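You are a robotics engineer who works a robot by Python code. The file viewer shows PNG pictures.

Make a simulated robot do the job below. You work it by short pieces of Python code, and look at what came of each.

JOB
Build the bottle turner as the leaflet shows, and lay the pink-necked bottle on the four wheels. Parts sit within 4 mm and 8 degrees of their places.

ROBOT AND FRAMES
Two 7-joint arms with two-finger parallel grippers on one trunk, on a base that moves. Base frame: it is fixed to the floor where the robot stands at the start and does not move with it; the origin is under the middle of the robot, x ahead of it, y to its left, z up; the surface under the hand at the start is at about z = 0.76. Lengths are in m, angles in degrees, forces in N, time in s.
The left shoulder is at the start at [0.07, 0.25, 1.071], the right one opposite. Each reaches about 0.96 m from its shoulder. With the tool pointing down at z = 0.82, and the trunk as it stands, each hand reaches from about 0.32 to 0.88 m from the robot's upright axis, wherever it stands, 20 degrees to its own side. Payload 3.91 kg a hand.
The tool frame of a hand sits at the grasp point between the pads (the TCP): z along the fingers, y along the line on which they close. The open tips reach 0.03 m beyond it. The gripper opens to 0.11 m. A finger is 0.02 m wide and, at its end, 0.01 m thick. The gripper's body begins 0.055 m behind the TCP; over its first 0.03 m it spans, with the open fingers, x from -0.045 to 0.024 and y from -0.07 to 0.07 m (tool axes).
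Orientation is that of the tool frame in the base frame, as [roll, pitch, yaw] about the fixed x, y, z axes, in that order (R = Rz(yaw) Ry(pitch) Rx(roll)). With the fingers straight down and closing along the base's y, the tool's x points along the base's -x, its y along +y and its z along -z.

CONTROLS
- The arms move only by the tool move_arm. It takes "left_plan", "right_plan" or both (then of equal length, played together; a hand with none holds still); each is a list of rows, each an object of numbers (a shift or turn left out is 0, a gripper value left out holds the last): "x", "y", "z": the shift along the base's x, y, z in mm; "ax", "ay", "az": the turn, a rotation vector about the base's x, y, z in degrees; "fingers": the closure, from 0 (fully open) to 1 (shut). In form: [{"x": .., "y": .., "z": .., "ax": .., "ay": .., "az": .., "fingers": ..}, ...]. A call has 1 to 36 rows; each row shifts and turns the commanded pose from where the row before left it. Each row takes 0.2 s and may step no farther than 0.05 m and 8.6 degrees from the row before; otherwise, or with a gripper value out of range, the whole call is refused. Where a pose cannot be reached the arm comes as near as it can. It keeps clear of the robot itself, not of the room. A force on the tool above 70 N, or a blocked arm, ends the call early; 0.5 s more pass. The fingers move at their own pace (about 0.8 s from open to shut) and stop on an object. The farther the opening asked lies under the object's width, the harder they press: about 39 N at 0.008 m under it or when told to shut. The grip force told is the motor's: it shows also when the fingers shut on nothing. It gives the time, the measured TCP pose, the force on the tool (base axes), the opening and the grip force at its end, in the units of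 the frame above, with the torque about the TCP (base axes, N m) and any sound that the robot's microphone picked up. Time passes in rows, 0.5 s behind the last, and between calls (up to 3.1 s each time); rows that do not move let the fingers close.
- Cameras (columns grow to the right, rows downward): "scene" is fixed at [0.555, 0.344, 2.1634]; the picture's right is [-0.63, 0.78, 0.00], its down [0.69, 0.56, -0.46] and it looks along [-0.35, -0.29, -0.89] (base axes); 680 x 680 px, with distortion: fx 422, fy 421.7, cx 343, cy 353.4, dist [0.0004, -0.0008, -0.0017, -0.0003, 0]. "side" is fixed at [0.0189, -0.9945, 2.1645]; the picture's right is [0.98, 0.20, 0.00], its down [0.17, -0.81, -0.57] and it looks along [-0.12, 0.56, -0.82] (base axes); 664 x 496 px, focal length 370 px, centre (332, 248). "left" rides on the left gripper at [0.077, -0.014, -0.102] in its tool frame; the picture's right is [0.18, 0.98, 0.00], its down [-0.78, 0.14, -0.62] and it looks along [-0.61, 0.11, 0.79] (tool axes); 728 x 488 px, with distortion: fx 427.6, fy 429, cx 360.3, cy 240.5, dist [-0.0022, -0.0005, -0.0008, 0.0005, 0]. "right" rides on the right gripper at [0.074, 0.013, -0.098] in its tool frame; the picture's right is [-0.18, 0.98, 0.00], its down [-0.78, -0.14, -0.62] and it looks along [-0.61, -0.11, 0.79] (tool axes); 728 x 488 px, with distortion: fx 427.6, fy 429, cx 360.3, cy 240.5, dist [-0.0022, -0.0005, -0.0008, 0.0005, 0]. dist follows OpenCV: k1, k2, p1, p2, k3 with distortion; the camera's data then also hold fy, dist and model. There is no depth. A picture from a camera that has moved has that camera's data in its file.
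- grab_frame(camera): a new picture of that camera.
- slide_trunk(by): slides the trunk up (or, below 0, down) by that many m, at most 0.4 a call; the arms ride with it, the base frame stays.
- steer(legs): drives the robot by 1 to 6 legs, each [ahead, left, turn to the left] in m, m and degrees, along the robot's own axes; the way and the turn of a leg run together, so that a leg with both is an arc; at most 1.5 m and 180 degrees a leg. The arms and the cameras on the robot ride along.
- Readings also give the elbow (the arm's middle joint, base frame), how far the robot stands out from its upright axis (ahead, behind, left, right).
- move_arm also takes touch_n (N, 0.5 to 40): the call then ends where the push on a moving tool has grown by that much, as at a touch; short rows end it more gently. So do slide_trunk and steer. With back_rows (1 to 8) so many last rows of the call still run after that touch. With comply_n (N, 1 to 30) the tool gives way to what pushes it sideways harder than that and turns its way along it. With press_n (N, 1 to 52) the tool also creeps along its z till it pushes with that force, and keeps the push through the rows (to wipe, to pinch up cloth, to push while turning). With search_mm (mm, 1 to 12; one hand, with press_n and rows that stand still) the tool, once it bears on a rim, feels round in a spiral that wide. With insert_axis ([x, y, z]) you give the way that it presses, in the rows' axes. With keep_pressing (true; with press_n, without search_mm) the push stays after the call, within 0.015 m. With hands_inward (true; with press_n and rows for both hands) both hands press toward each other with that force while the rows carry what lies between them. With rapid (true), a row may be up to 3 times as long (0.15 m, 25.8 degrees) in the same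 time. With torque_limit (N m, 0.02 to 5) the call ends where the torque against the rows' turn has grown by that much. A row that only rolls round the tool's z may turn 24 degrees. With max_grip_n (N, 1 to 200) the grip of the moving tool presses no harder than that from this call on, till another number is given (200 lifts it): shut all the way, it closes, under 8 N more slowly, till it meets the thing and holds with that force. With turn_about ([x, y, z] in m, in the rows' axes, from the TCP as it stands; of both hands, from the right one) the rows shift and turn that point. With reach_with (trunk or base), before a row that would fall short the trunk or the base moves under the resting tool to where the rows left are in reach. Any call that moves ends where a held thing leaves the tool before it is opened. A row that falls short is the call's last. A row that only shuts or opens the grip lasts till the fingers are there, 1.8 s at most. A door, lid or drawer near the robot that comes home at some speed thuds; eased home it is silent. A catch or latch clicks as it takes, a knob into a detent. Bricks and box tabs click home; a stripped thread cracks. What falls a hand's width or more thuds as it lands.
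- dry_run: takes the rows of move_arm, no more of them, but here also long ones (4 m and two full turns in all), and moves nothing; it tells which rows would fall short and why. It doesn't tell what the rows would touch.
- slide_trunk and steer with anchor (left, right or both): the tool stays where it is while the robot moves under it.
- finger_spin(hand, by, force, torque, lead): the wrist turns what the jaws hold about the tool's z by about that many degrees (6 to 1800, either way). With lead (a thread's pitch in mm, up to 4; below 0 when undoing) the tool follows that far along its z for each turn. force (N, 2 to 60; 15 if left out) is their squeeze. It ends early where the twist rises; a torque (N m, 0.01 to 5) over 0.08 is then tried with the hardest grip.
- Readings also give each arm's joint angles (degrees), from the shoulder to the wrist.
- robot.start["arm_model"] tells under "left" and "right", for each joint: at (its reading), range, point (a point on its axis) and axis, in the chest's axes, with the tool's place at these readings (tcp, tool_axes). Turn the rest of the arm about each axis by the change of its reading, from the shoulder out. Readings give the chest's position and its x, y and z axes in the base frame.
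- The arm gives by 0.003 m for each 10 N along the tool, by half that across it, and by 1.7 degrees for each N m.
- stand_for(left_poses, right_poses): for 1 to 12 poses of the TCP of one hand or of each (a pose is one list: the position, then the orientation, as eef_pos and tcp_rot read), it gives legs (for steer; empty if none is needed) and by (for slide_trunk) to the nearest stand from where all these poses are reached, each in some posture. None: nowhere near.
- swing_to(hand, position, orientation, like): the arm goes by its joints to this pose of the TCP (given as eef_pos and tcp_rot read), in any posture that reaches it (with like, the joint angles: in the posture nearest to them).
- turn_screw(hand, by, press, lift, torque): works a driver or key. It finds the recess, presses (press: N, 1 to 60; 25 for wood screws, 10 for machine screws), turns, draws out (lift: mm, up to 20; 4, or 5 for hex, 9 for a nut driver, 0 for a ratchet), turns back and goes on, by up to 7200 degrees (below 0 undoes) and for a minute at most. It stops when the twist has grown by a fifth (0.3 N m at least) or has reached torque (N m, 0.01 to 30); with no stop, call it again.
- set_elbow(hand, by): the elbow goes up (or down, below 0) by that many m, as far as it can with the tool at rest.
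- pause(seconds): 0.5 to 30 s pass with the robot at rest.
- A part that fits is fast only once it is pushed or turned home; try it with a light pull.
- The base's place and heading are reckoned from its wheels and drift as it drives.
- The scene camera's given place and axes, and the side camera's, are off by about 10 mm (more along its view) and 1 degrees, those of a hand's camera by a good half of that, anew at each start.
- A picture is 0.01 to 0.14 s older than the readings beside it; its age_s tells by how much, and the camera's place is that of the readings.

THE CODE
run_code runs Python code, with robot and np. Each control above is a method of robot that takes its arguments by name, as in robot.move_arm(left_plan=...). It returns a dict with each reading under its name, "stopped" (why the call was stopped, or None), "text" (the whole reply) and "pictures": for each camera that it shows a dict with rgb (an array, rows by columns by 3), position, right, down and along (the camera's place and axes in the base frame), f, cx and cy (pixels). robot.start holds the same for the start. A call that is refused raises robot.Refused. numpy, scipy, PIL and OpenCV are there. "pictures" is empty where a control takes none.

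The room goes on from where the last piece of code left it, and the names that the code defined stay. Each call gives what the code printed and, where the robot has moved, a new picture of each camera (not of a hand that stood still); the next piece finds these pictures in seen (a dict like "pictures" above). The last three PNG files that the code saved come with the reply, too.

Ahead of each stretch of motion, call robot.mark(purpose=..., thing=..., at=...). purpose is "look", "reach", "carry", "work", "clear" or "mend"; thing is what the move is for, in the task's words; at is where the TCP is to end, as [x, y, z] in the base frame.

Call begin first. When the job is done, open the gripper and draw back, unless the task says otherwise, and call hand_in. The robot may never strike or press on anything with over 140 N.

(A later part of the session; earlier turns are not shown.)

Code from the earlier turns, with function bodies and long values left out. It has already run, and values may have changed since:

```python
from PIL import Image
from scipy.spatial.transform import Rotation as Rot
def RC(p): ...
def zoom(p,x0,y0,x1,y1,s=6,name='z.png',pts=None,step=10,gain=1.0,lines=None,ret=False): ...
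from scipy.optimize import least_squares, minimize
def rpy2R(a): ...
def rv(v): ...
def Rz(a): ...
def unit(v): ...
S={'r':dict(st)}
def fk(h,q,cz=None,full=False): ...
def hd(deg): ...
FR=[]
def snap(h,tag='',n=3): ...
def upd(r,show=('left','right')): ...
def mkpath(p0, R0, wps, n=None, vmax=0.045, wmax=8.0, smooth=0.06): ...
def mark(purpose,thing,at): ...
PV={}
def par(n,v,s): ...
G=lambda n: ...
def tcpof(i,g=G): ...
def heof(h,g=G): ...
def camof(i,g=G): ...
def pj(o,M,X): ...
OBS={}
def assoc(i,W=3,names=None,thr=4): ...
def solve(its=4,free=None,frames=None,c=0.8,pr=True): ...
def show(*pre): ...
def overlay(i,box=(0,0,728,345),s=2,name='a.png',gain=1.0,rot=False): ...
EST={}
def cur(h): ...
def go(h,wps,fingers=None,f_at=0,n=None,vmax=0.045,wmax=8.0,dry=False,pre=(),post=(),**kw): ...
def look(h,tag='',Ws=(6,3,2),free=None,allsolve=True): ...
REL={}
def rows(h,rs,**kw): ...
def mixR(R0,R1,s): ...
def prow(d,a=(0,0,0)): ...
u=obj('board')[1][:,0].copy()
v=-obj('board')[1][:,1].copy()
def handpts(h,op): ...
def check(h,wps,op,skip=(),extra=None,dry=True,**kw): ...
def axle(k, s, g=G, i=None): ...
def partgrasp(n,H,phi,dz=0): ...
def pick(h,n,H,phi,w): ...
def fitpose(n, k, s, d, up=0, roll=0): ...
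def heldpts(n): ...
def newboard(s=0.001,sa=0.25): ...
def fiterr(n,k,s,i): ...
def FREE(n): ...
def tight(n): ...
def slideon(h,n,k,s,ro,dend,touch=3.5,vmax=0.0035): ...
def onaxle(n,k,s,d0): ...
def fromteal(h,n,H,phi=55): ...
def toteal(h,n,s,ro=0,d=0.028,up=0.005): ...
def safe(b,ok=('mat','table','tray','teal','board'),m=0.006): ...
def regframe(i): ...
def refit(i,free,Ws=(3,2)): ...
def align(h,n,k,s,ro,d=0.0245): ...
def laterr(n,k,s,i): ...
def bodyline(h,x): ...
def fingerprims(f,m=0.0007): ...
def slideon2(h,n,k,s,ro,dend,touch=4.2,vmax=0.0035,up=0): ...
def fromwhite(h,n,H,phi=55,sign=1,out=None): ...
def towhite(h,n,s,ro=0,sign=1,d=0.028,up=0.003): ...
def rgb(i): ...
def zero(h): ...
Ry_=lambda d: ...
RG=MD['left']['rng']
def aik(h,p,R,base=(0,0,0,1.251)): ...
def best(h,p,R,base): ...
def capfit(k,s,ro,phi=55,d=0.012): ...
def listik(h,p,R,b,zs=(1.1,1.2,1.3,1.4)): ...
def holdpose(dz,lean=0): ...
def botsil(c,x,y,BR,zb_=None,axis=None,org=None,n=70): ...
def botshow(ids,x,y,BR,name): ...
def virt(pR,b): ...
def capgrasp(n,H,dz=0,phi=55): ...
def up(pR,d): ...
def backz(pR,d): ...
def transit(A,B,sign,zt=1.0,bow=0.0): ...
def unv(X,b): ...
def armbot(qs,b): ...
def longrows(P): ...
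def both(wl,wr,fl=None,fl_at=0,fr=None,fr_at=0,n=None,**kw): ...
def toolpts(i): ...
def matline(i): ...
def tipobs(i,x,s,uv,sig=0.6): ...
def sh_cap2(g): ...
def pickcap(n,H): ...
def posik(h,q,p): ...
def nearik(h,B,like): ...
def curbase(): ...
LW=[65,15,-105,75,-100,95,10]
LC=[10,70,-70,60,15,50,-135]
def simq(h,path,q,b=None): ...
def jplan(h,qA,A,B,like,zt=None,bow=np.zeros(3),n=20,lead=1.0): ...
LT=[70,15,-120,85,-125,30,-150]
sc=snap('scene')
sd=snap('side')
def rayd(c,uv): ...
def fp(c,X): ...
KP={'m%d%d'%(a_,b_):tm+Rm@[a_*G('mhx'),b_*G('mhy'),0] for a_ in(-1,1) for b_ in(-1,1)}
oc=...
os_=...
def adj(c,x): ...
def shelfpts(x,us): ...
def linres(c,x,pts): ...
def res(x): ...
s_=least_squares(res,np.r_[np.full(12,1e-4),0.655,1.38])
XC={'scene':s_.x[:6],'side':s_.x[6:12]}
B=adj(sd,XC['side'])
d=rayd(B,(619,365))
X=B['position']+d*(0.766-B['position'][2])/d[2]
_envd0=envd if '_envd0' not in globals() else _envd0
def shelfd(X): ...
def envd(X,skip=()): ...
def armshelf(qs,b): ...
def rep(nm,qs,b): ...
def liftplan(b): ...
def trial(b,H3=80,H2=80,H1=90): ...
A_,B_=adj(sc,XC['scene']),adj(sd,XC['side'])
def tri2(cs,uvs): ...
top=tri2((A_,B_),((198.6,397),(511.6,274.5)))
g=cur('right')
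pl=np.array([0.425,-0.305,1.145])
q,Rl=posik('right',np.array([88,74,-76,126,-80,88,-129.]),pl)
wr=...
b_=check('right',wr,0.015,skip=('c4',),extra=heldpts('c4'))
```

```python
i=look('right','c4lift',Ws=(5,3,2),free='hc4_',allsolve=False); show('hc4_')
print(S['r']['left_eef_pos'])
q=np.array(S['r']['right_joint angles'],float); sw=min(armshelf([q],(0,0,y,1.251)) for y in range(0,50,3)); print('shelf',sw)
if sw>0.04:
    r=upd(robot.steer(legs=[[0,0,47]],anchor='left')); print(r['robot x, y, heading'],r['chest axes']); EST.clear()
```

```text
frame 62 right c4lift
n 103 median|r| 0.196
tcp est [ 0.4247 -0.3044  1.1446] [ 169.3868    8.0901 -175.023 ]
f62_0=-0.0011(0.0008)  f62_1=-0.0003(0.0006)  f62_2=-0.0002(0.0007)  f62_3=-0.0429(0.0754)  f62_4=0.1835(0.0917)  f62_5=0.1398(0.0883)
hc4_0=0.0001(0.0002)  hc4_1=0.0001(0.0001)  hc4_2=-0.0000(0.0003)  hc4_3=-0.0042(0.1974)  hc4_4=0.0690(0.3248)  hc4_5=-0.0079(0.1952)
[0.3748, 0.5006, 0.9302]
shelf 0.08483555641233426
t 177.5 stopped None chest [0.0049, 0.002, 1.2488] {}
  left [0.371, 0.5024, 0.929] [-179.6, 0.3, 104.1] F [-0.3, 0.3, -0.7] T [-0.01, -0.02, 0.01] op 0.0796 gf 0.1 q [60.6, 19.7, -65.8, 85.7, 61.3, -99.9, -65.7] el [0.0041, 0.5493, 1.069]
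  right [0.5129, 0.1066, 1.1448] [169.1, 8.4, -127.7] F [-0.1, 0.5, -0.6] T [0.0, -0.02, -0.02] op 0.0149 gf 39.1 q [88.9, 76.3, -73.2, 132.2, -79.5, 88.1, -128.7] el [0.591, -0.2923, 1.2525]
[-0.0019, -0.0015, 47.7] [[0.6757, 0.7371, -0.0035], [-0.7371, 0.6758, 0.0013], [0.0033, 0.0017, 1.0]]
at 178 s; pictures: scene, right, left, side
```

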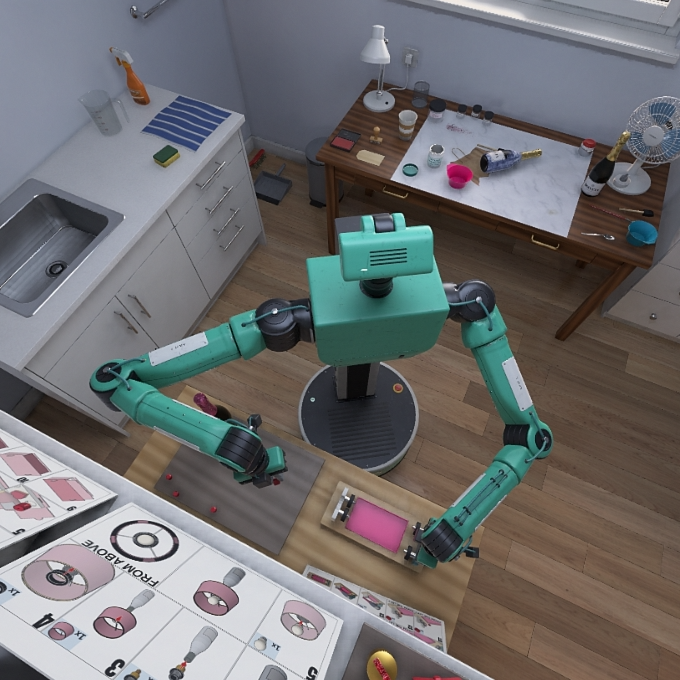

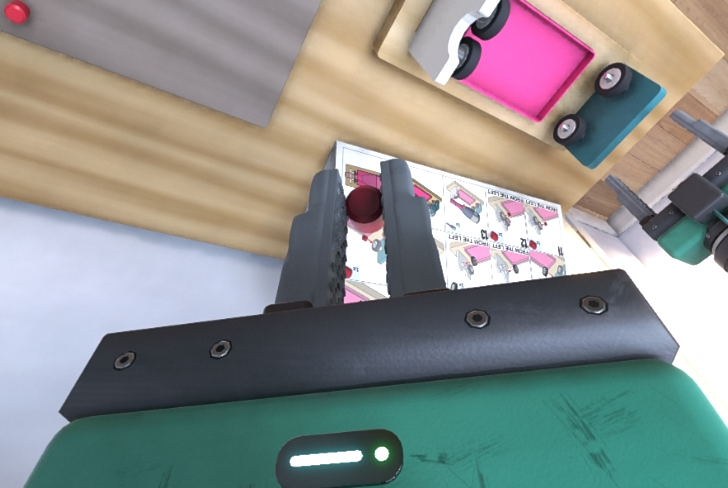

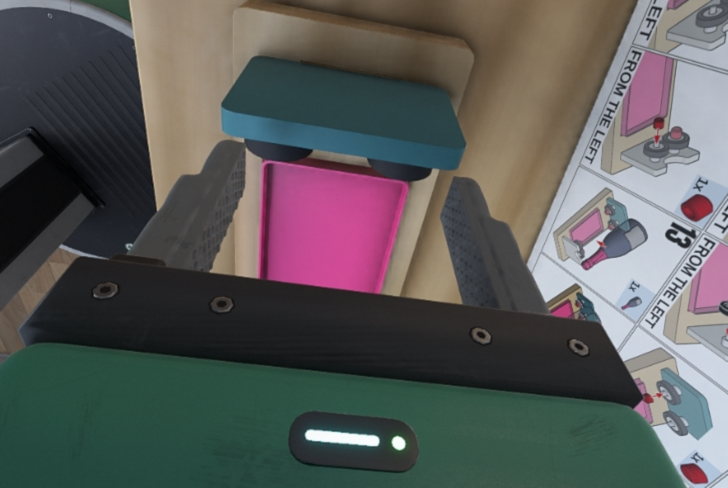

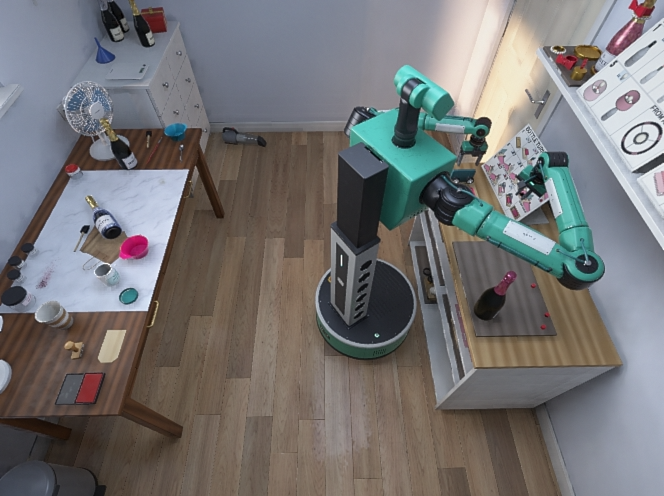

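```python
S['stand']='s1'; par('s1x',0.003,0.01); par('s1y',-0.003,0.01); par('s1a',-0.3,1.0)
def rawpose(h,r=None):
    r=r or S['r']; return np.array(r[h+'_eef_pos'],float), rpy2R(r[h+'_tcp_rot'])
def pose(h,r=None):
    p,R=rawpose(h,r); s=S['stand']; Q=Rz(G(s+'a')); c=np.array([0.45,0.2,0]); return Q@(p-c)+c+[G(s+'x'),G(s+'y'),0],Q@R
def addframe(h,pic,r=None,tag=''):
    r=r or S['r']; p,R=rawpose(h,r); d=dict(pic); d.update(h=h,tp=p,tR=R,op=r[h+'_opening'],tag=tag,pos0=np.array(pic['position']),RC0=RC(pic)); FR.append(d); return len(FR)-1
def torows(path,fingers=None,f_at=0):
    rows=[]; Q=Rz(-G(S['stand']+'a'))
    for i in range(1,len(path)):
        d=Q@(path[i][0]-path[i-1][0])*1000; a=Q@Rot.from_matrix(path[i][1]@path[i-1][1].T).as_rotvec(degrees=True)
        rows.append({k:round(float(x),3) for k,x in zip(('x','y','z','ax','ay','az'),np.r_[d,a])})
    if fingers is not None: rows[min(f_at,len(rows)-1)]['fingers']=float(fingers)
    return rows
il=look('left','hover2',Ws=(8,5,3,2),free='s1',allsolve=False); show('s1')
ir=look('right','turned',Ws=(6,4,3,2),free='s1',allsolve=False); show('s1')
solve(2); assoc(il,2); assoc(ir,2); solve(2); show('s1','heright','f%d_'%il,'f%d_'%ir)
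EST['left']=tcpof(il); EST['right']=tcpof(ir)
overlay(ir,name='a.png'); overlay(il,name='b.png')
b00=(0,0,0,1.251)
def totarget(A,B,like,zt,back=0.05,bow=np.zeros(3)):
    q=np.array(S['r']['right_joint angles'],float); w,qs=jplan('right',q,A,backz(B,back) if back else B,like,zt,bow); rep('',qs,b00); return w+([B+(2.5,)] if back else [])
B=fitpose('c4','T',1,0.0265,0.001,0); wr=totarget(cur('right'),B,LT,1.06)
b_=check('right',wr,0.015,skip=('c4',),extra=heldpts('c4'))
```

```text
frame 63 left hover2
n 222 median|r| 0.198
tcp est [0.3774 0.4973 0.9291] [-179.7228    0.19    103.2976]
f63_0=-0.0000(0.0009)  f63_1=-0.0000(0.0009)  f63_2=0.0002(0.0002)  f63_3=0.0054(0.0621)  f63_4=-0.0386(0.0765)  f63_5=-0.0082(0.1189)
s1x=0.0022(0.0011)  s1y=-0.0060(0.0009)  s1a=-0.7898(0.1354)
frame 64 right turned
n 489 median|r| 0.379
tcp est [0.5134 0.0979 1.1434] [ 169.2053    8.5639 -128.3555]
f64_0=-0.0000(0.0009)  f64_1=-0.0000(0.0009)  f64_2=-0.0016(0.0002)  f64_3=0.1660(0.0491)  f64_4=-0.1657(0.0713)  f64_5=-0.0049(0.1191)
s1x=0.0020(0.0010)  s1y=-0.0077(0.0010)  s1a=-0.7051(0.1213)
n 11607 median|r| 0.2
n 11609 median|r| 0.196
s1x=0.0028(0.0008)  s1y=-0.0064(0.0008)  s1a=-0.7557(0.1031)
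heright0=0.0124(0.0003)  heright1=0.0016(0.0002)  heright2=-0.0204(0.0005)  heright3=-0.1526(0.0708)  heright4=-0.0108(0.0657)  heright5=0.1041(0.0590)
f63_0=-0.0001(0.0007)  f63_1=0.0002(0.0007)  f63_2=0.0002(0.0003)  f63_3=0.0160(0.0877)  f63_4=-0.0089(0.0902)  f63_5=0.0017(0.0919)
f64_0=0.0001(0.0007)  f64_1=-0.0003(0.0007)  f64_2=-0.0012(0.0005)  f64_3=0.0544(0.0813)  f64_4=-0.0812(0.0878)  f64_5=-0.0046(0.0896)
 13 [  62.   33.  -92.  109. -136.   48. -150.] margin [81. 56. 55.  8. 28. 27. 22.] bottle 0.086 shelf 0.084 step 6.0 [ 0.59 -0.03  1.09]
15 rows, max step [43.4  7.7] every row is in reach
0 [0.514 0.099 1.144] [  89.   77.  -73.  132.  -80.   88. -129.] 0.0001 [ 0.59 -0.3   1.25]
4 [0.466 0.192 1.102] [  83.   65.  -77.  135.  -98.   75. -136.] 0.0 [ 0.62 -0.22  1.23]
8 [0.405 0.308 0.989] [  71.   47.  -85.  125. -121.   59. -144.] 0.0 [ 0.62 -0.11  1.16]
12 [0.362 0.393 0.863] [  61.   32.  -92.  107. -137.   47. -150.] 0.0 [ 0.59 -0.03  1.08]
15 [0.357 0.417 0.832] [  60.   28.  -93.  101. -138.   44. -151.] 0.0001 [ 0.57 -0.    1.06]
clearance: camera/w1 4@15.0, finger/tray 5@15.0, part/teal 7@15.0, camera/white 8@13.5, finger/teal 9@15.0, part/tray 12@15.0, part/w2 15@15.0, finger/board 15@15.0, stalk/w1 16@15.0, finger/w2 17@15.0, stalk/white 20@13.5, part/board 23@15.0
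at 178 s; pictures: scene, side, a.png, b.png
```

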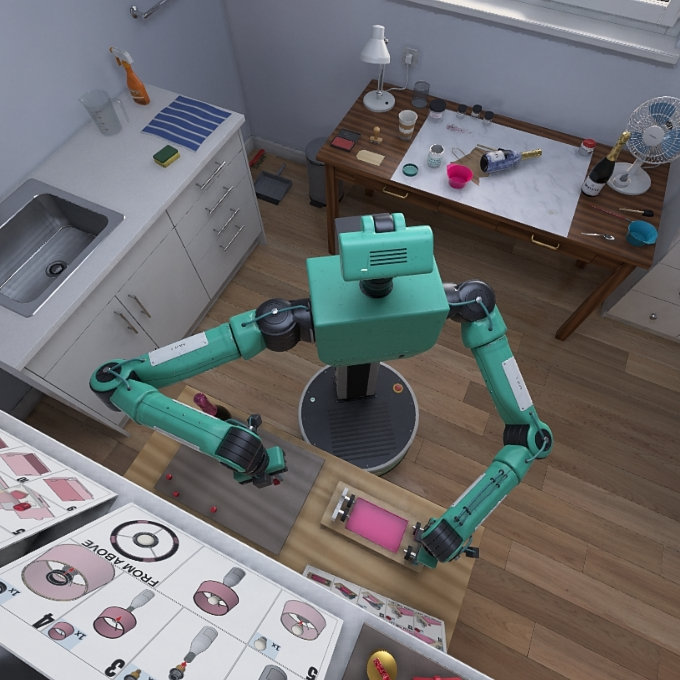

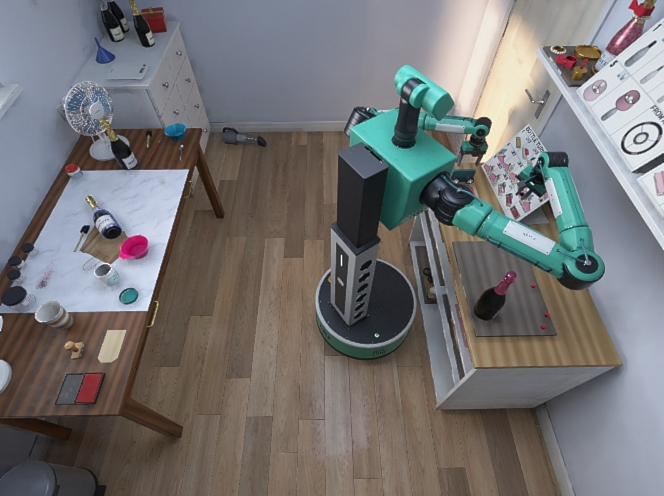

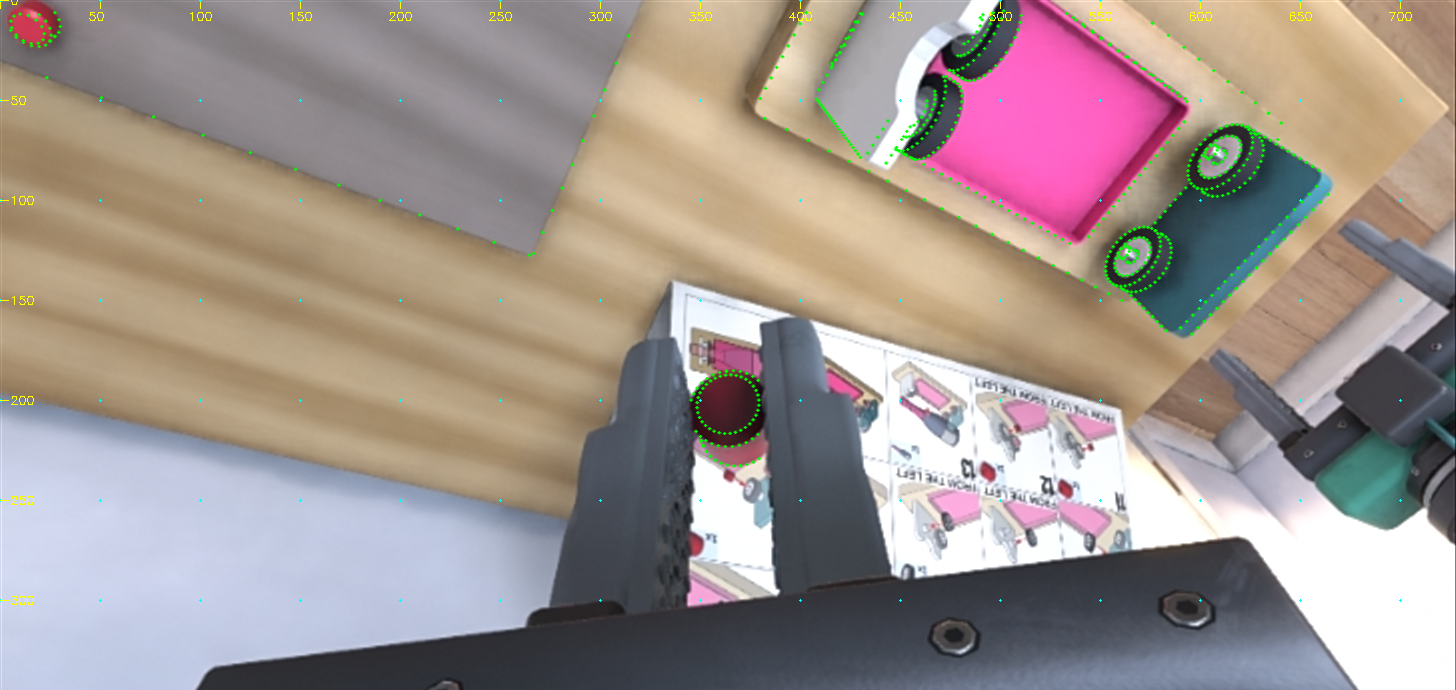

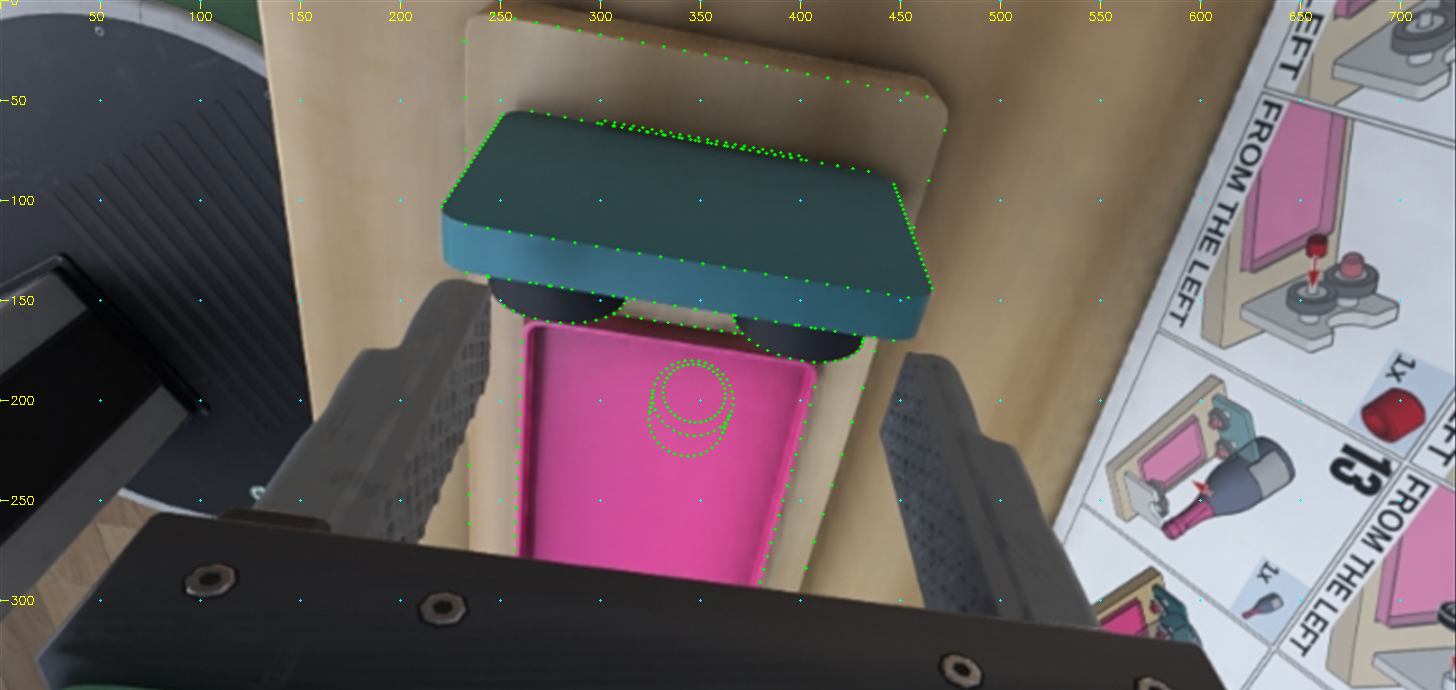

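```python
_regframe2=regframe if '_regframe2' not in globals() else _regframe2
def regframe(i):
    _regframe2(i)
    if FR[i]['h']=='left' and S.get('held'): FR[i]['objs'].pop(S['held'],None)
S['held']='c4'; FR[il]['objs'].pop('c4'); OBS.pop((il,'c4'),None)
def cambox(h,w=0.016,hh=0.016,z0=-0.026,z1=0.0,n=2):
    t,Rc=heof(h); g_=np.array([[a_,b_,c_] for a_ in np.linspace(-w,w,n) for b_ in np.linspace(-hh,hh,n) for c_ in np.linspace(z0,z1,n)]); return t+g_@Rc
sc2=adj(snap('scene',n=5),XC['scene']); sd2=adj(snap('side',n=5),XC['side']); ims=[]
E=[(0,1),(0,2),(0,4),(1,3),(1,5),(2,3),(2,6),(3,7),(4,5),(4,6),(5,7),(6,7)]
for c,h,pR in((sc2,'right',cur('right')),(sc2,'left',cur('left')),(B_,'right',tcpof(61)),(A_,'left',tcpof(59))):
    P=fp(c,cambox(h)@pR[1].T+pR[0]); x,y=np.round(P.mean(0)); 
    ims.append(np.vstack([zoom(c,x-18,y-18,x+18,y+18,10,None,ret=True,gain=1.6,step=500,lines=L) for L in(None,[P[list(e)] for e in E])]))
Image.fromarray(np.hstack(ims)).save('a.png'); show(S['iT'],S['iW'])
```

```text
iT13_0=-0.0001(0.0002)  iT13_1=0.0002(0.0001)  iT13_2=0.0005(0.0001)  iT13_3=-0.0586(0.0969)  iT13_4=2.5003(0.1210)  iT13_5=0.0201(0.0780)
iW13_0=0.0000(0.0001)  iW13_1=0.0000(0.0002)  iW13_2=0.0007(0.0002)  iW13_3=-0.0053(0.1490)  iW13_4=-1.0759(0.1389)  iW13_5=-0.0109(0.0742)
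at 178 s; pictures: a.png
```

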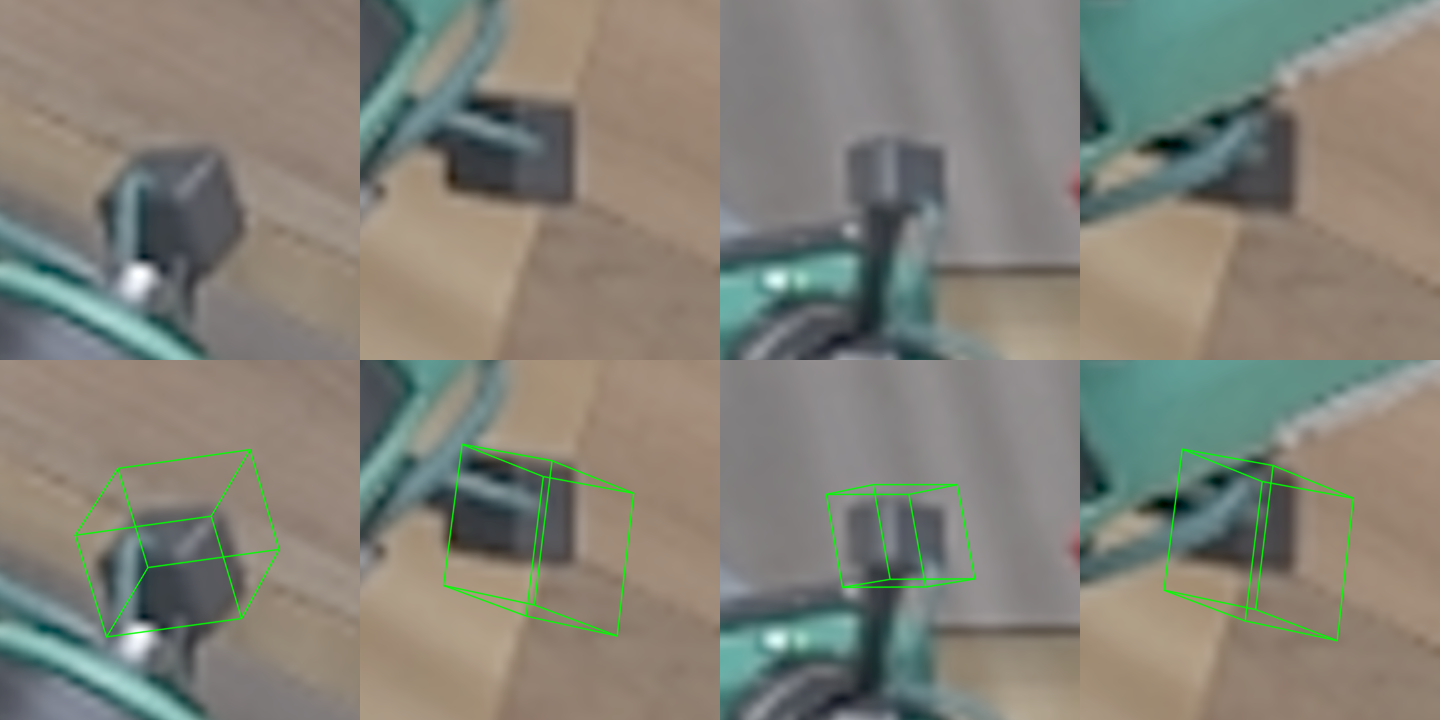

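```python
_handpts0=handpts if '_handpts0' not in globals() else _handpts0
def handpts(h,op):
    d=dict(_handpts0(h,op)); d['camera']=(cambox(h,0.015,0.015,-0.024,0,4),0); return d
sv=PV[S['iT']+'4']; PV[S['iT']+'4']=0.0
B=fitpose('c4','T',1,0.0265,0.0005,0); PV[S['iT']+'4']=sv
Bp=(B[0]-0.008*u+[0,0,0.045],B[1])
wr=totarget(cur('right'),Bp,LT,1.07,back=0)+[B+(3,)]
HL=holdpose(0.002); HL=(HL[0]-0.004*u,HL[1])
b_=check('right',wr,0.015,skip=('c4',),extra=heldpts('c4'))
def handgap(pR,pL):
    from scipy.spatial import cKDTree
    o=9
    for X,m in handpts('left',0.08).values():
        T=cKDTree(X@pL[1].T+pL[0])
        for Y,m2 in handpts('right',0.02).values(): o=min(o,T.query(Y@pR[1].T+pR[0])[0].min()-m-m2)
    return o
print([round(handgap(w,HL),3) for w in wr[-5:]+[fitpose('c4','T',1,0.011)]])
pr_=mkpath(*cur('right'),wr+[fitpose('c4','T',1,0.008)]); print(robot.dry_run(left_plan=torows(mkpath(*cur('left'),[HL],len(pr_)-1)),right_plan=torows(pr_))['text'])
```

```text
14 [  64.   29.  -92.  106. -132.   51. -151.] margin [81. 52. 55.  9. 32. 27. 21.] bottle 0.097 shelf 0.084 step 5.0 [ 0.58 -0.    1.09]
16 rows, max step [42.3  7.5] every row is in reach
0 [0.514 0.099 1.144] [  89.   77.  -73.  132.  -80.   88. -129.] 0.0001 [ 0.59 -0.3   1.25]
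4 [0.467 0.194 1.114] [  84.   64.  -76.  134.  -96.   77. -136.] 0.0 [ 0.62 -0.22  1.23]
8 [0.407 0.314 1.013] [  74.   46.  -84.  125. -116.   63. -145.] 0.0 [ 0.63 -0.1   1.17]
12 [0.359 0.41  0.882] [  64.   30.  -92.  106. -132.   51. -151.] 0.0 [ 0.58 -0.    1.09]
16 [0.356 0.419 0.835] [  61.   27.  -94.  100. -135.   47. -151.] 0.0001 [0.57 0.   1.07]
clearance: part/teal 5@16.0, finger/tray 7@16.0, finger/teal 8@16.0, part/w2 13@16.0, camera/w1 14@16.0, part/tray 14@16.0, finger/w2 16@16.0, finger/board 18@16.0, camera/white 20@16.0, stalk/w1 24@16.0
[np.float64(0.062), np.float64(0.057), np.float64(0.046), np.float64(0.029), np.float64(0.044), np.float64(0.039)]
every row is in reach
at 178 s; pictures: scene, side
```

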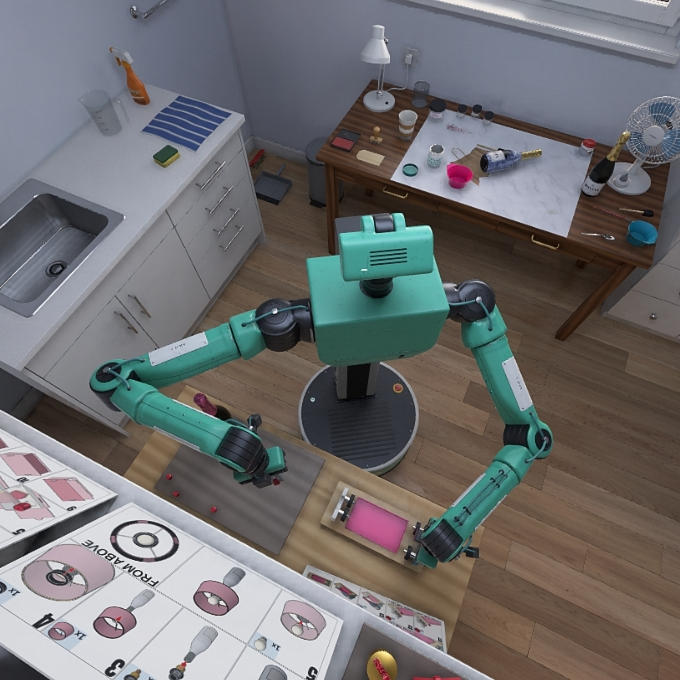

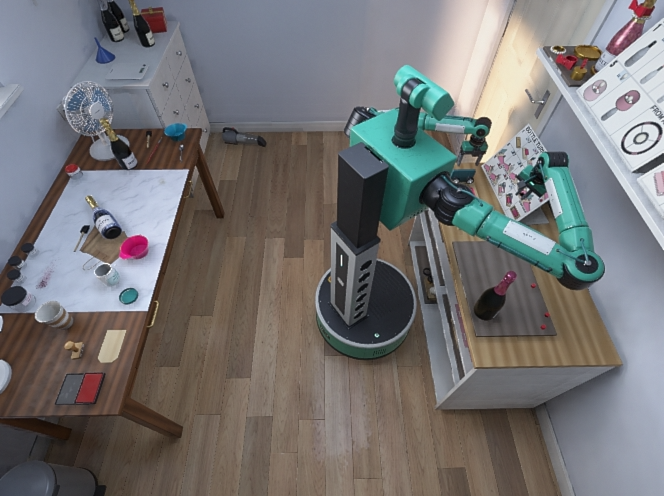

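```python
wr=wr[:-3]+[wr[-3][:2]+(1.5,),wr[-2][:2]+(2,),wr[-1]]
mark('carry','cap',B[0])
both([HL],wr)
il=look('left','pretop',Ws=(5,3,2),allsolve=False); e=cur('left')[0]-holdpose(0)[0]; print('left rel u,v,z',e@u,e@v,e[2])
if abs(e@u+0.004)<0.003 and abs(e@v)<0.003 and -0.002<e[2]<0.006:
    mark('work','teal plate',holdpose(0)[0])
    rows('left',[{},{}]+[prow(1.2*u)]*3+[{},{}],press_n=24,keep_pressing=True)
    print(S['r']['text'][:400])
    newboard(); PV[S['iT']+'4']=0.5
    il=look('left','hold',Ws=(6,3,2),free=(S['B'],S['iT']),allsolve=False); show(S['iT'])
    i=look('right','c4pre',Ws=(6,4,3,2),free=FREE('c4')); show(S['B'],S['iT'],'hc4_'); fiterr('c4','T',1,i)
    overlay(i,(220,80,520,300),4,gain=1.5); overlay(il,name='b.png')
```

```text
t 181.8 stopped None chest [0.0034, 0.0034, 1.2495] {"left joints allow a turn about the tool's z of": [110.0, -260.0], "right joints allow a turn about the tool's z of": [360.0, -90.0]}
  left [0.3679, 0.5006, 0.8982] [179.9, 0.0, 104.1] F [-0.3, 0.7, 0.9] T [-0.01, -0.02, 0.0] op 0.0796 gf 0.1 q [58.3, 20.0, -67.0, 85.3, 59.2, -96.9, -66.1] el [-0.0051, 0.5434, 1.0567]
  right [0.3513, 0.4257, 0.8368] [-180.0, 34.8, -75.8] F [0.3, -1.0, 0.0] T [0.03, 0.01, -0.01] op 0.0149 gf 39.0 q [60.4, 26.5, -92.4, 100.4, -134.9, 48.0, -152.6] el [0.5643, 0.0099, 1.0667]
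  left off target mm [ 0.2 -1.  -0.1]
  right off target mm [0.7 1.6 2. ]
frame 65 left pretop
n 168 median|r| 0.151
tcp est [0.3739 0.4964 0.8978] [179.8328   0.0156 103.2916]
f65_0=-0.0001(0.0001)  f65_1=0.0006(0.0001)  f65_2=-0.0005(0.0002)  f65_3=-0.0651(0.0783)  f65_4=-0.0422(0.0803)  f65_5=-0.0076(0.0735)
left rel u,v,z -0.0037229729699204193 -0.00042734112175213965 0.0014991673253174076
t 183.3 stopped None chest [0.0004, 0.0008, 1.249] {'left_mean force': [-3.37, -0.3, 23.3], 'left_still pressing with': 24, 'right_mean force': [0.26, 0.05, -0.15], "left joints allow a turn about the tool's z of": [110.0, -260.0]}
  left [0.3658, 0.5059, 0.8951] [180.0, -0.1, 104.1] F [-3.7, 0.6, 24.6] T [-0.09, 0.41, 0.11] op 0.0796 gf 0.0 q [58.2, 19.9, -67.1, 84.1, 59.1, -96.5, -67.0] el [-0.0032, 0.5463, 1.0539]
clock: 183.3
left_eef_pos: [0.3658, 0.5059, 0.8951]
left_tcp_rot: [180.0, -0.1, 104.1]
left_ft_force: [-3.7, 0.6, 24.6]
left_mean force: [-3.37, -0.3, 23.3]
left_still pressing with: 24
left_torque: [-0.09, 0.41, 0.11]
left_opening: 0.0796
left_grip_force: 0.0
left_joint angles: [58.2, 19.9, -67.1, 84.1, 59.1, -96.5, -67.0]
left_elbow: [-0.0032, 0.5463, 1.0539]
right_eef_pos: [0.3492, 0.4259, 0.83
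frame 66 left hold
n 164 median|r| 0.198
tcp est [0.3726 0.5004 0.8957] [179.9438  -0.0498 103.3267]
f66_0=0.0004(0.0007)  f66_1=-0.0005(0.0007)  f66_2=0.0002(0.0002)  f66_3=-0.0535(0.1097)  f66_4=-0.0003(0.0997)  f66_5=-0.0013(0.1086)
iT14_0=-0.0000(0.0002)  iT14_1=0.0001(0.0002)  iT14_2=0.0003(0.0002)  iT14_3=-0.0761(0.1571)  iT14_4=0.2788(0.1629)  iT14_5=0.0136(0.0907)
frame 67 right c4pre
n 260 median|r| 0.236
n 12201 median|r| 0.197
n 12201 median|r| 0.195
tcp est [0.3545 0.4198 0.8368] [-179.8258   34.8166  -76.457 ]
f67_0=-0.0002(0.0006)  f67_1=0.0002(0.0006)  f67_2=0.0011(0.0003)  f67_3=0.0439(0.1051)  f67_4=-0.0421(0.0891)  f67_5=-0.0429(0.1026)
B14_x=0.4052(0.0007)  B14_y=0.3686(0.0007)  B14_yaw=103.6578(0.1359)
iT14_0=-0.0001(0.0001)  iT14_1=-0.0000(0.0002)  iT14_2=0.0005(0.0002)  iT14_3=0.1101(0.1352)  iT14_4=0.0880(0.1333)  iT14_5=0.0141(0.0767)
hc4_0=0.0001(0.0002)  hc4_1=0.0001(0.0001)  hc4_2=-0.0000(0.0003)  hc4_3=-0.0006(0.1946)  hc4_4=0.0500(0.2862)  hc4_5=-0.0026(0.1893)
before collar 25.96  side 1.11  up 2.66 mm; tilt side 0.07 up -0.21 deg
at 184 s; pictures: scene, right, left, side, a.png, b.png
```

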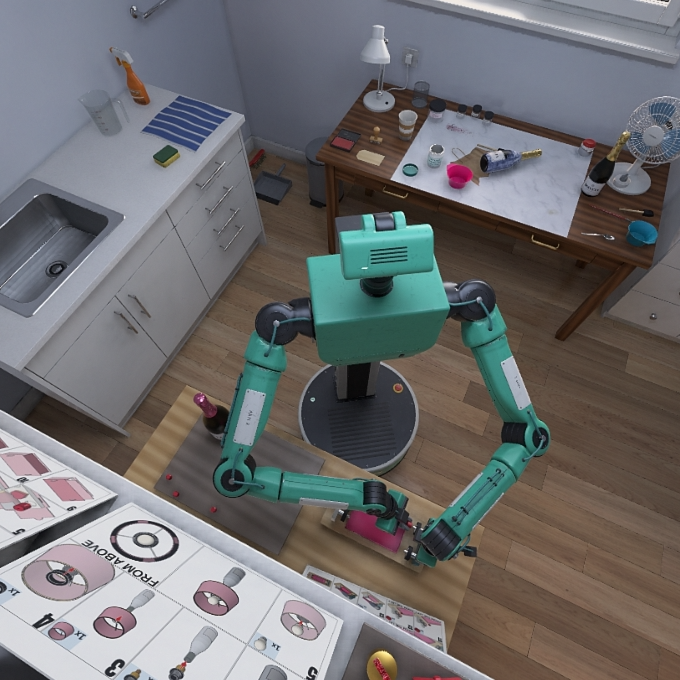

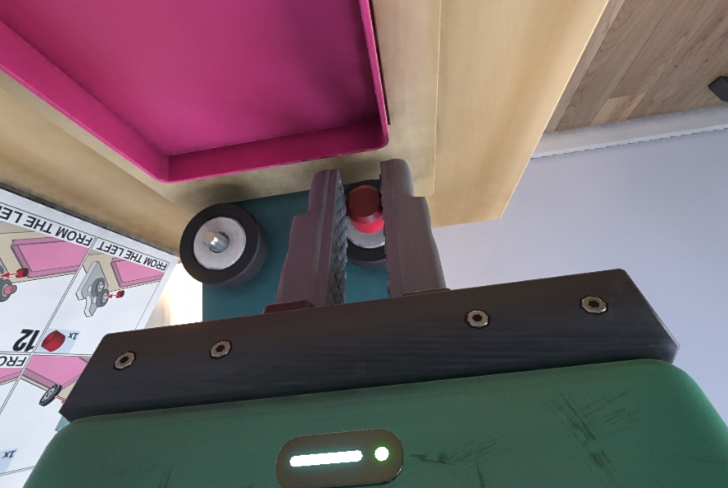

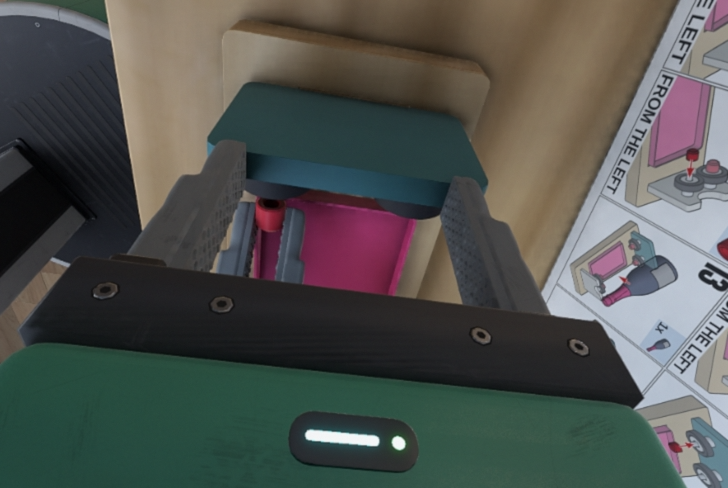

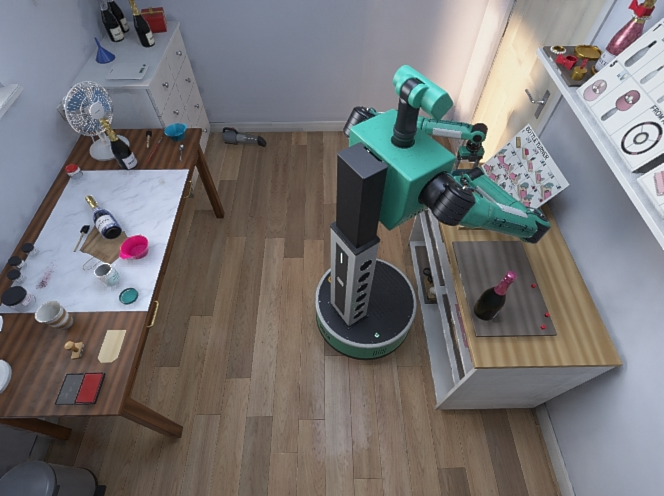

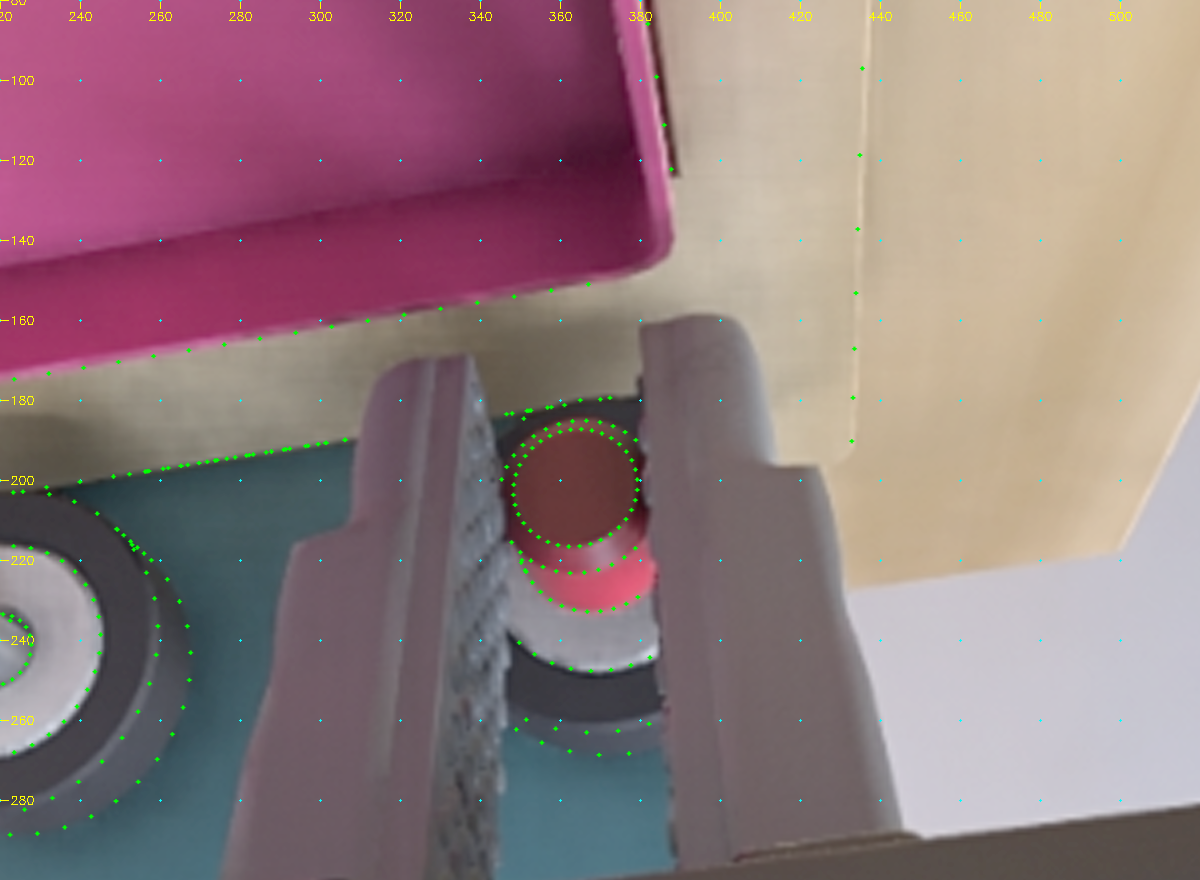

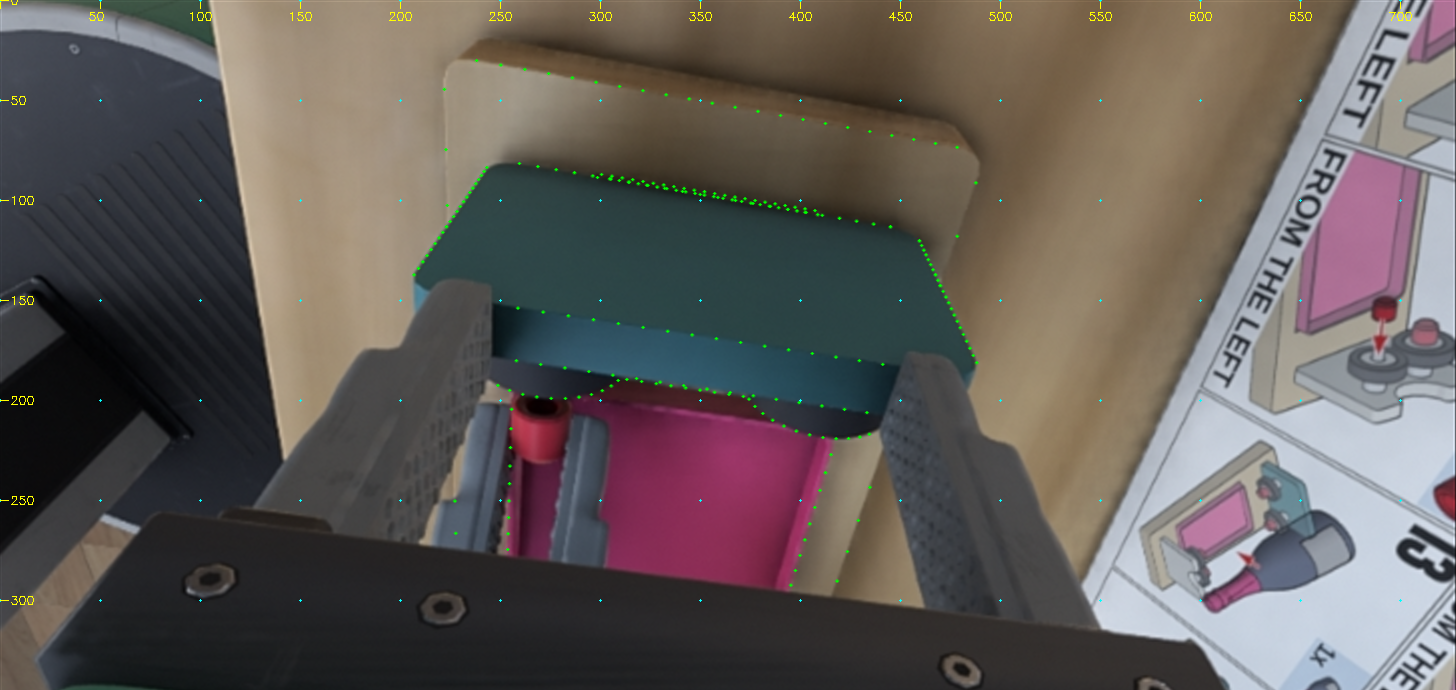

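```python
def crossview(n,il,ir,name='b.png'):
    t,R=FR[ir]['objs'][n][1](G,ir); o,M=camof(il); th=np.linspace(0,2*np.pi,40); L=[]
    for r_,z in((G('cr'),0),(0.004,0),(G('cr'),G('ch'))): L.append(pj(o,M,np.c_[r_*np.cos(th),r_*np.sin(th),np.full(40,z)]@R.T+t))
    x,y=np.round(L[0].mean(0)); Image.fromarray(np.hstack([zoom(FR[il],x-30,y-25,x+30,y+40,10,None,ret=True,gain=1.4,lines=l) for l in(None,L)])).save(name)
crossview('c4',il,i)
def aligncap(n,k,s,d=0.0228,ro=0):
    tg=fitpose(n,k,s,d,0,ro); p,R=cur('right'); tn=REL[n](G)[0]; R1=mixR(R,tg[1],0.7)
    go('right',[(tg[0]+tg[1]@tn-R1@tn,R1)],vmax=0.003,wmax=2)
    i=look('right',n+'pre2',Ws=(5,3,2),allsolve=False); fiterr(n,k,s,i); return i
mark('work','cap',fitpose('c4','T',1,0.012)[0])
i=aligncap('c4','T',1); overlay(i,(170,130,470,300),4,gain=1.5)
```

```text
t 184.8 stopped None chest [0.0005, 0.0009, 1.249] {'left_still pressing with': 24, "right joints allow a turn about the tool's z of": [360.0, -90.0]}
  right [0.35, 0.4285, 0.8339] [-179.9, 34.8, -75.7] F [0.4, 0.9, -0.7] T [0.0, -0.01, 0.01] op 0.0149 gf 39.2 q [60.4, 26.0, -92.5, 99.2, -134.4, 47.5, -153.2] el [0.5657, 0.0126, 1.0672]
  off target mm [ 1.   0.2 -0.2] deg [-0.15 -0.08  0.08]
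frame 68 right c4pre2
n 270 median|r| 0.186
tcp est [0.3556 0.4242 0.8337] [-179.7847   34.7644  -76.2759]
f68_0=-0.0003(0.0001)  f68_1=0.0013(0.0002)  f68_2=0.0009(0.0001)  f68_3=-0.0049(0.0831)  f68_4=-0.0422(0.0616)  f68_5=0.1304(0.0788)
before collar 21.93  side -0.97  up -0.46 mm; tilt side 0.23 up -0.27 deg
at 185 s; pictures: scene, right, side, b.png, a.png
```

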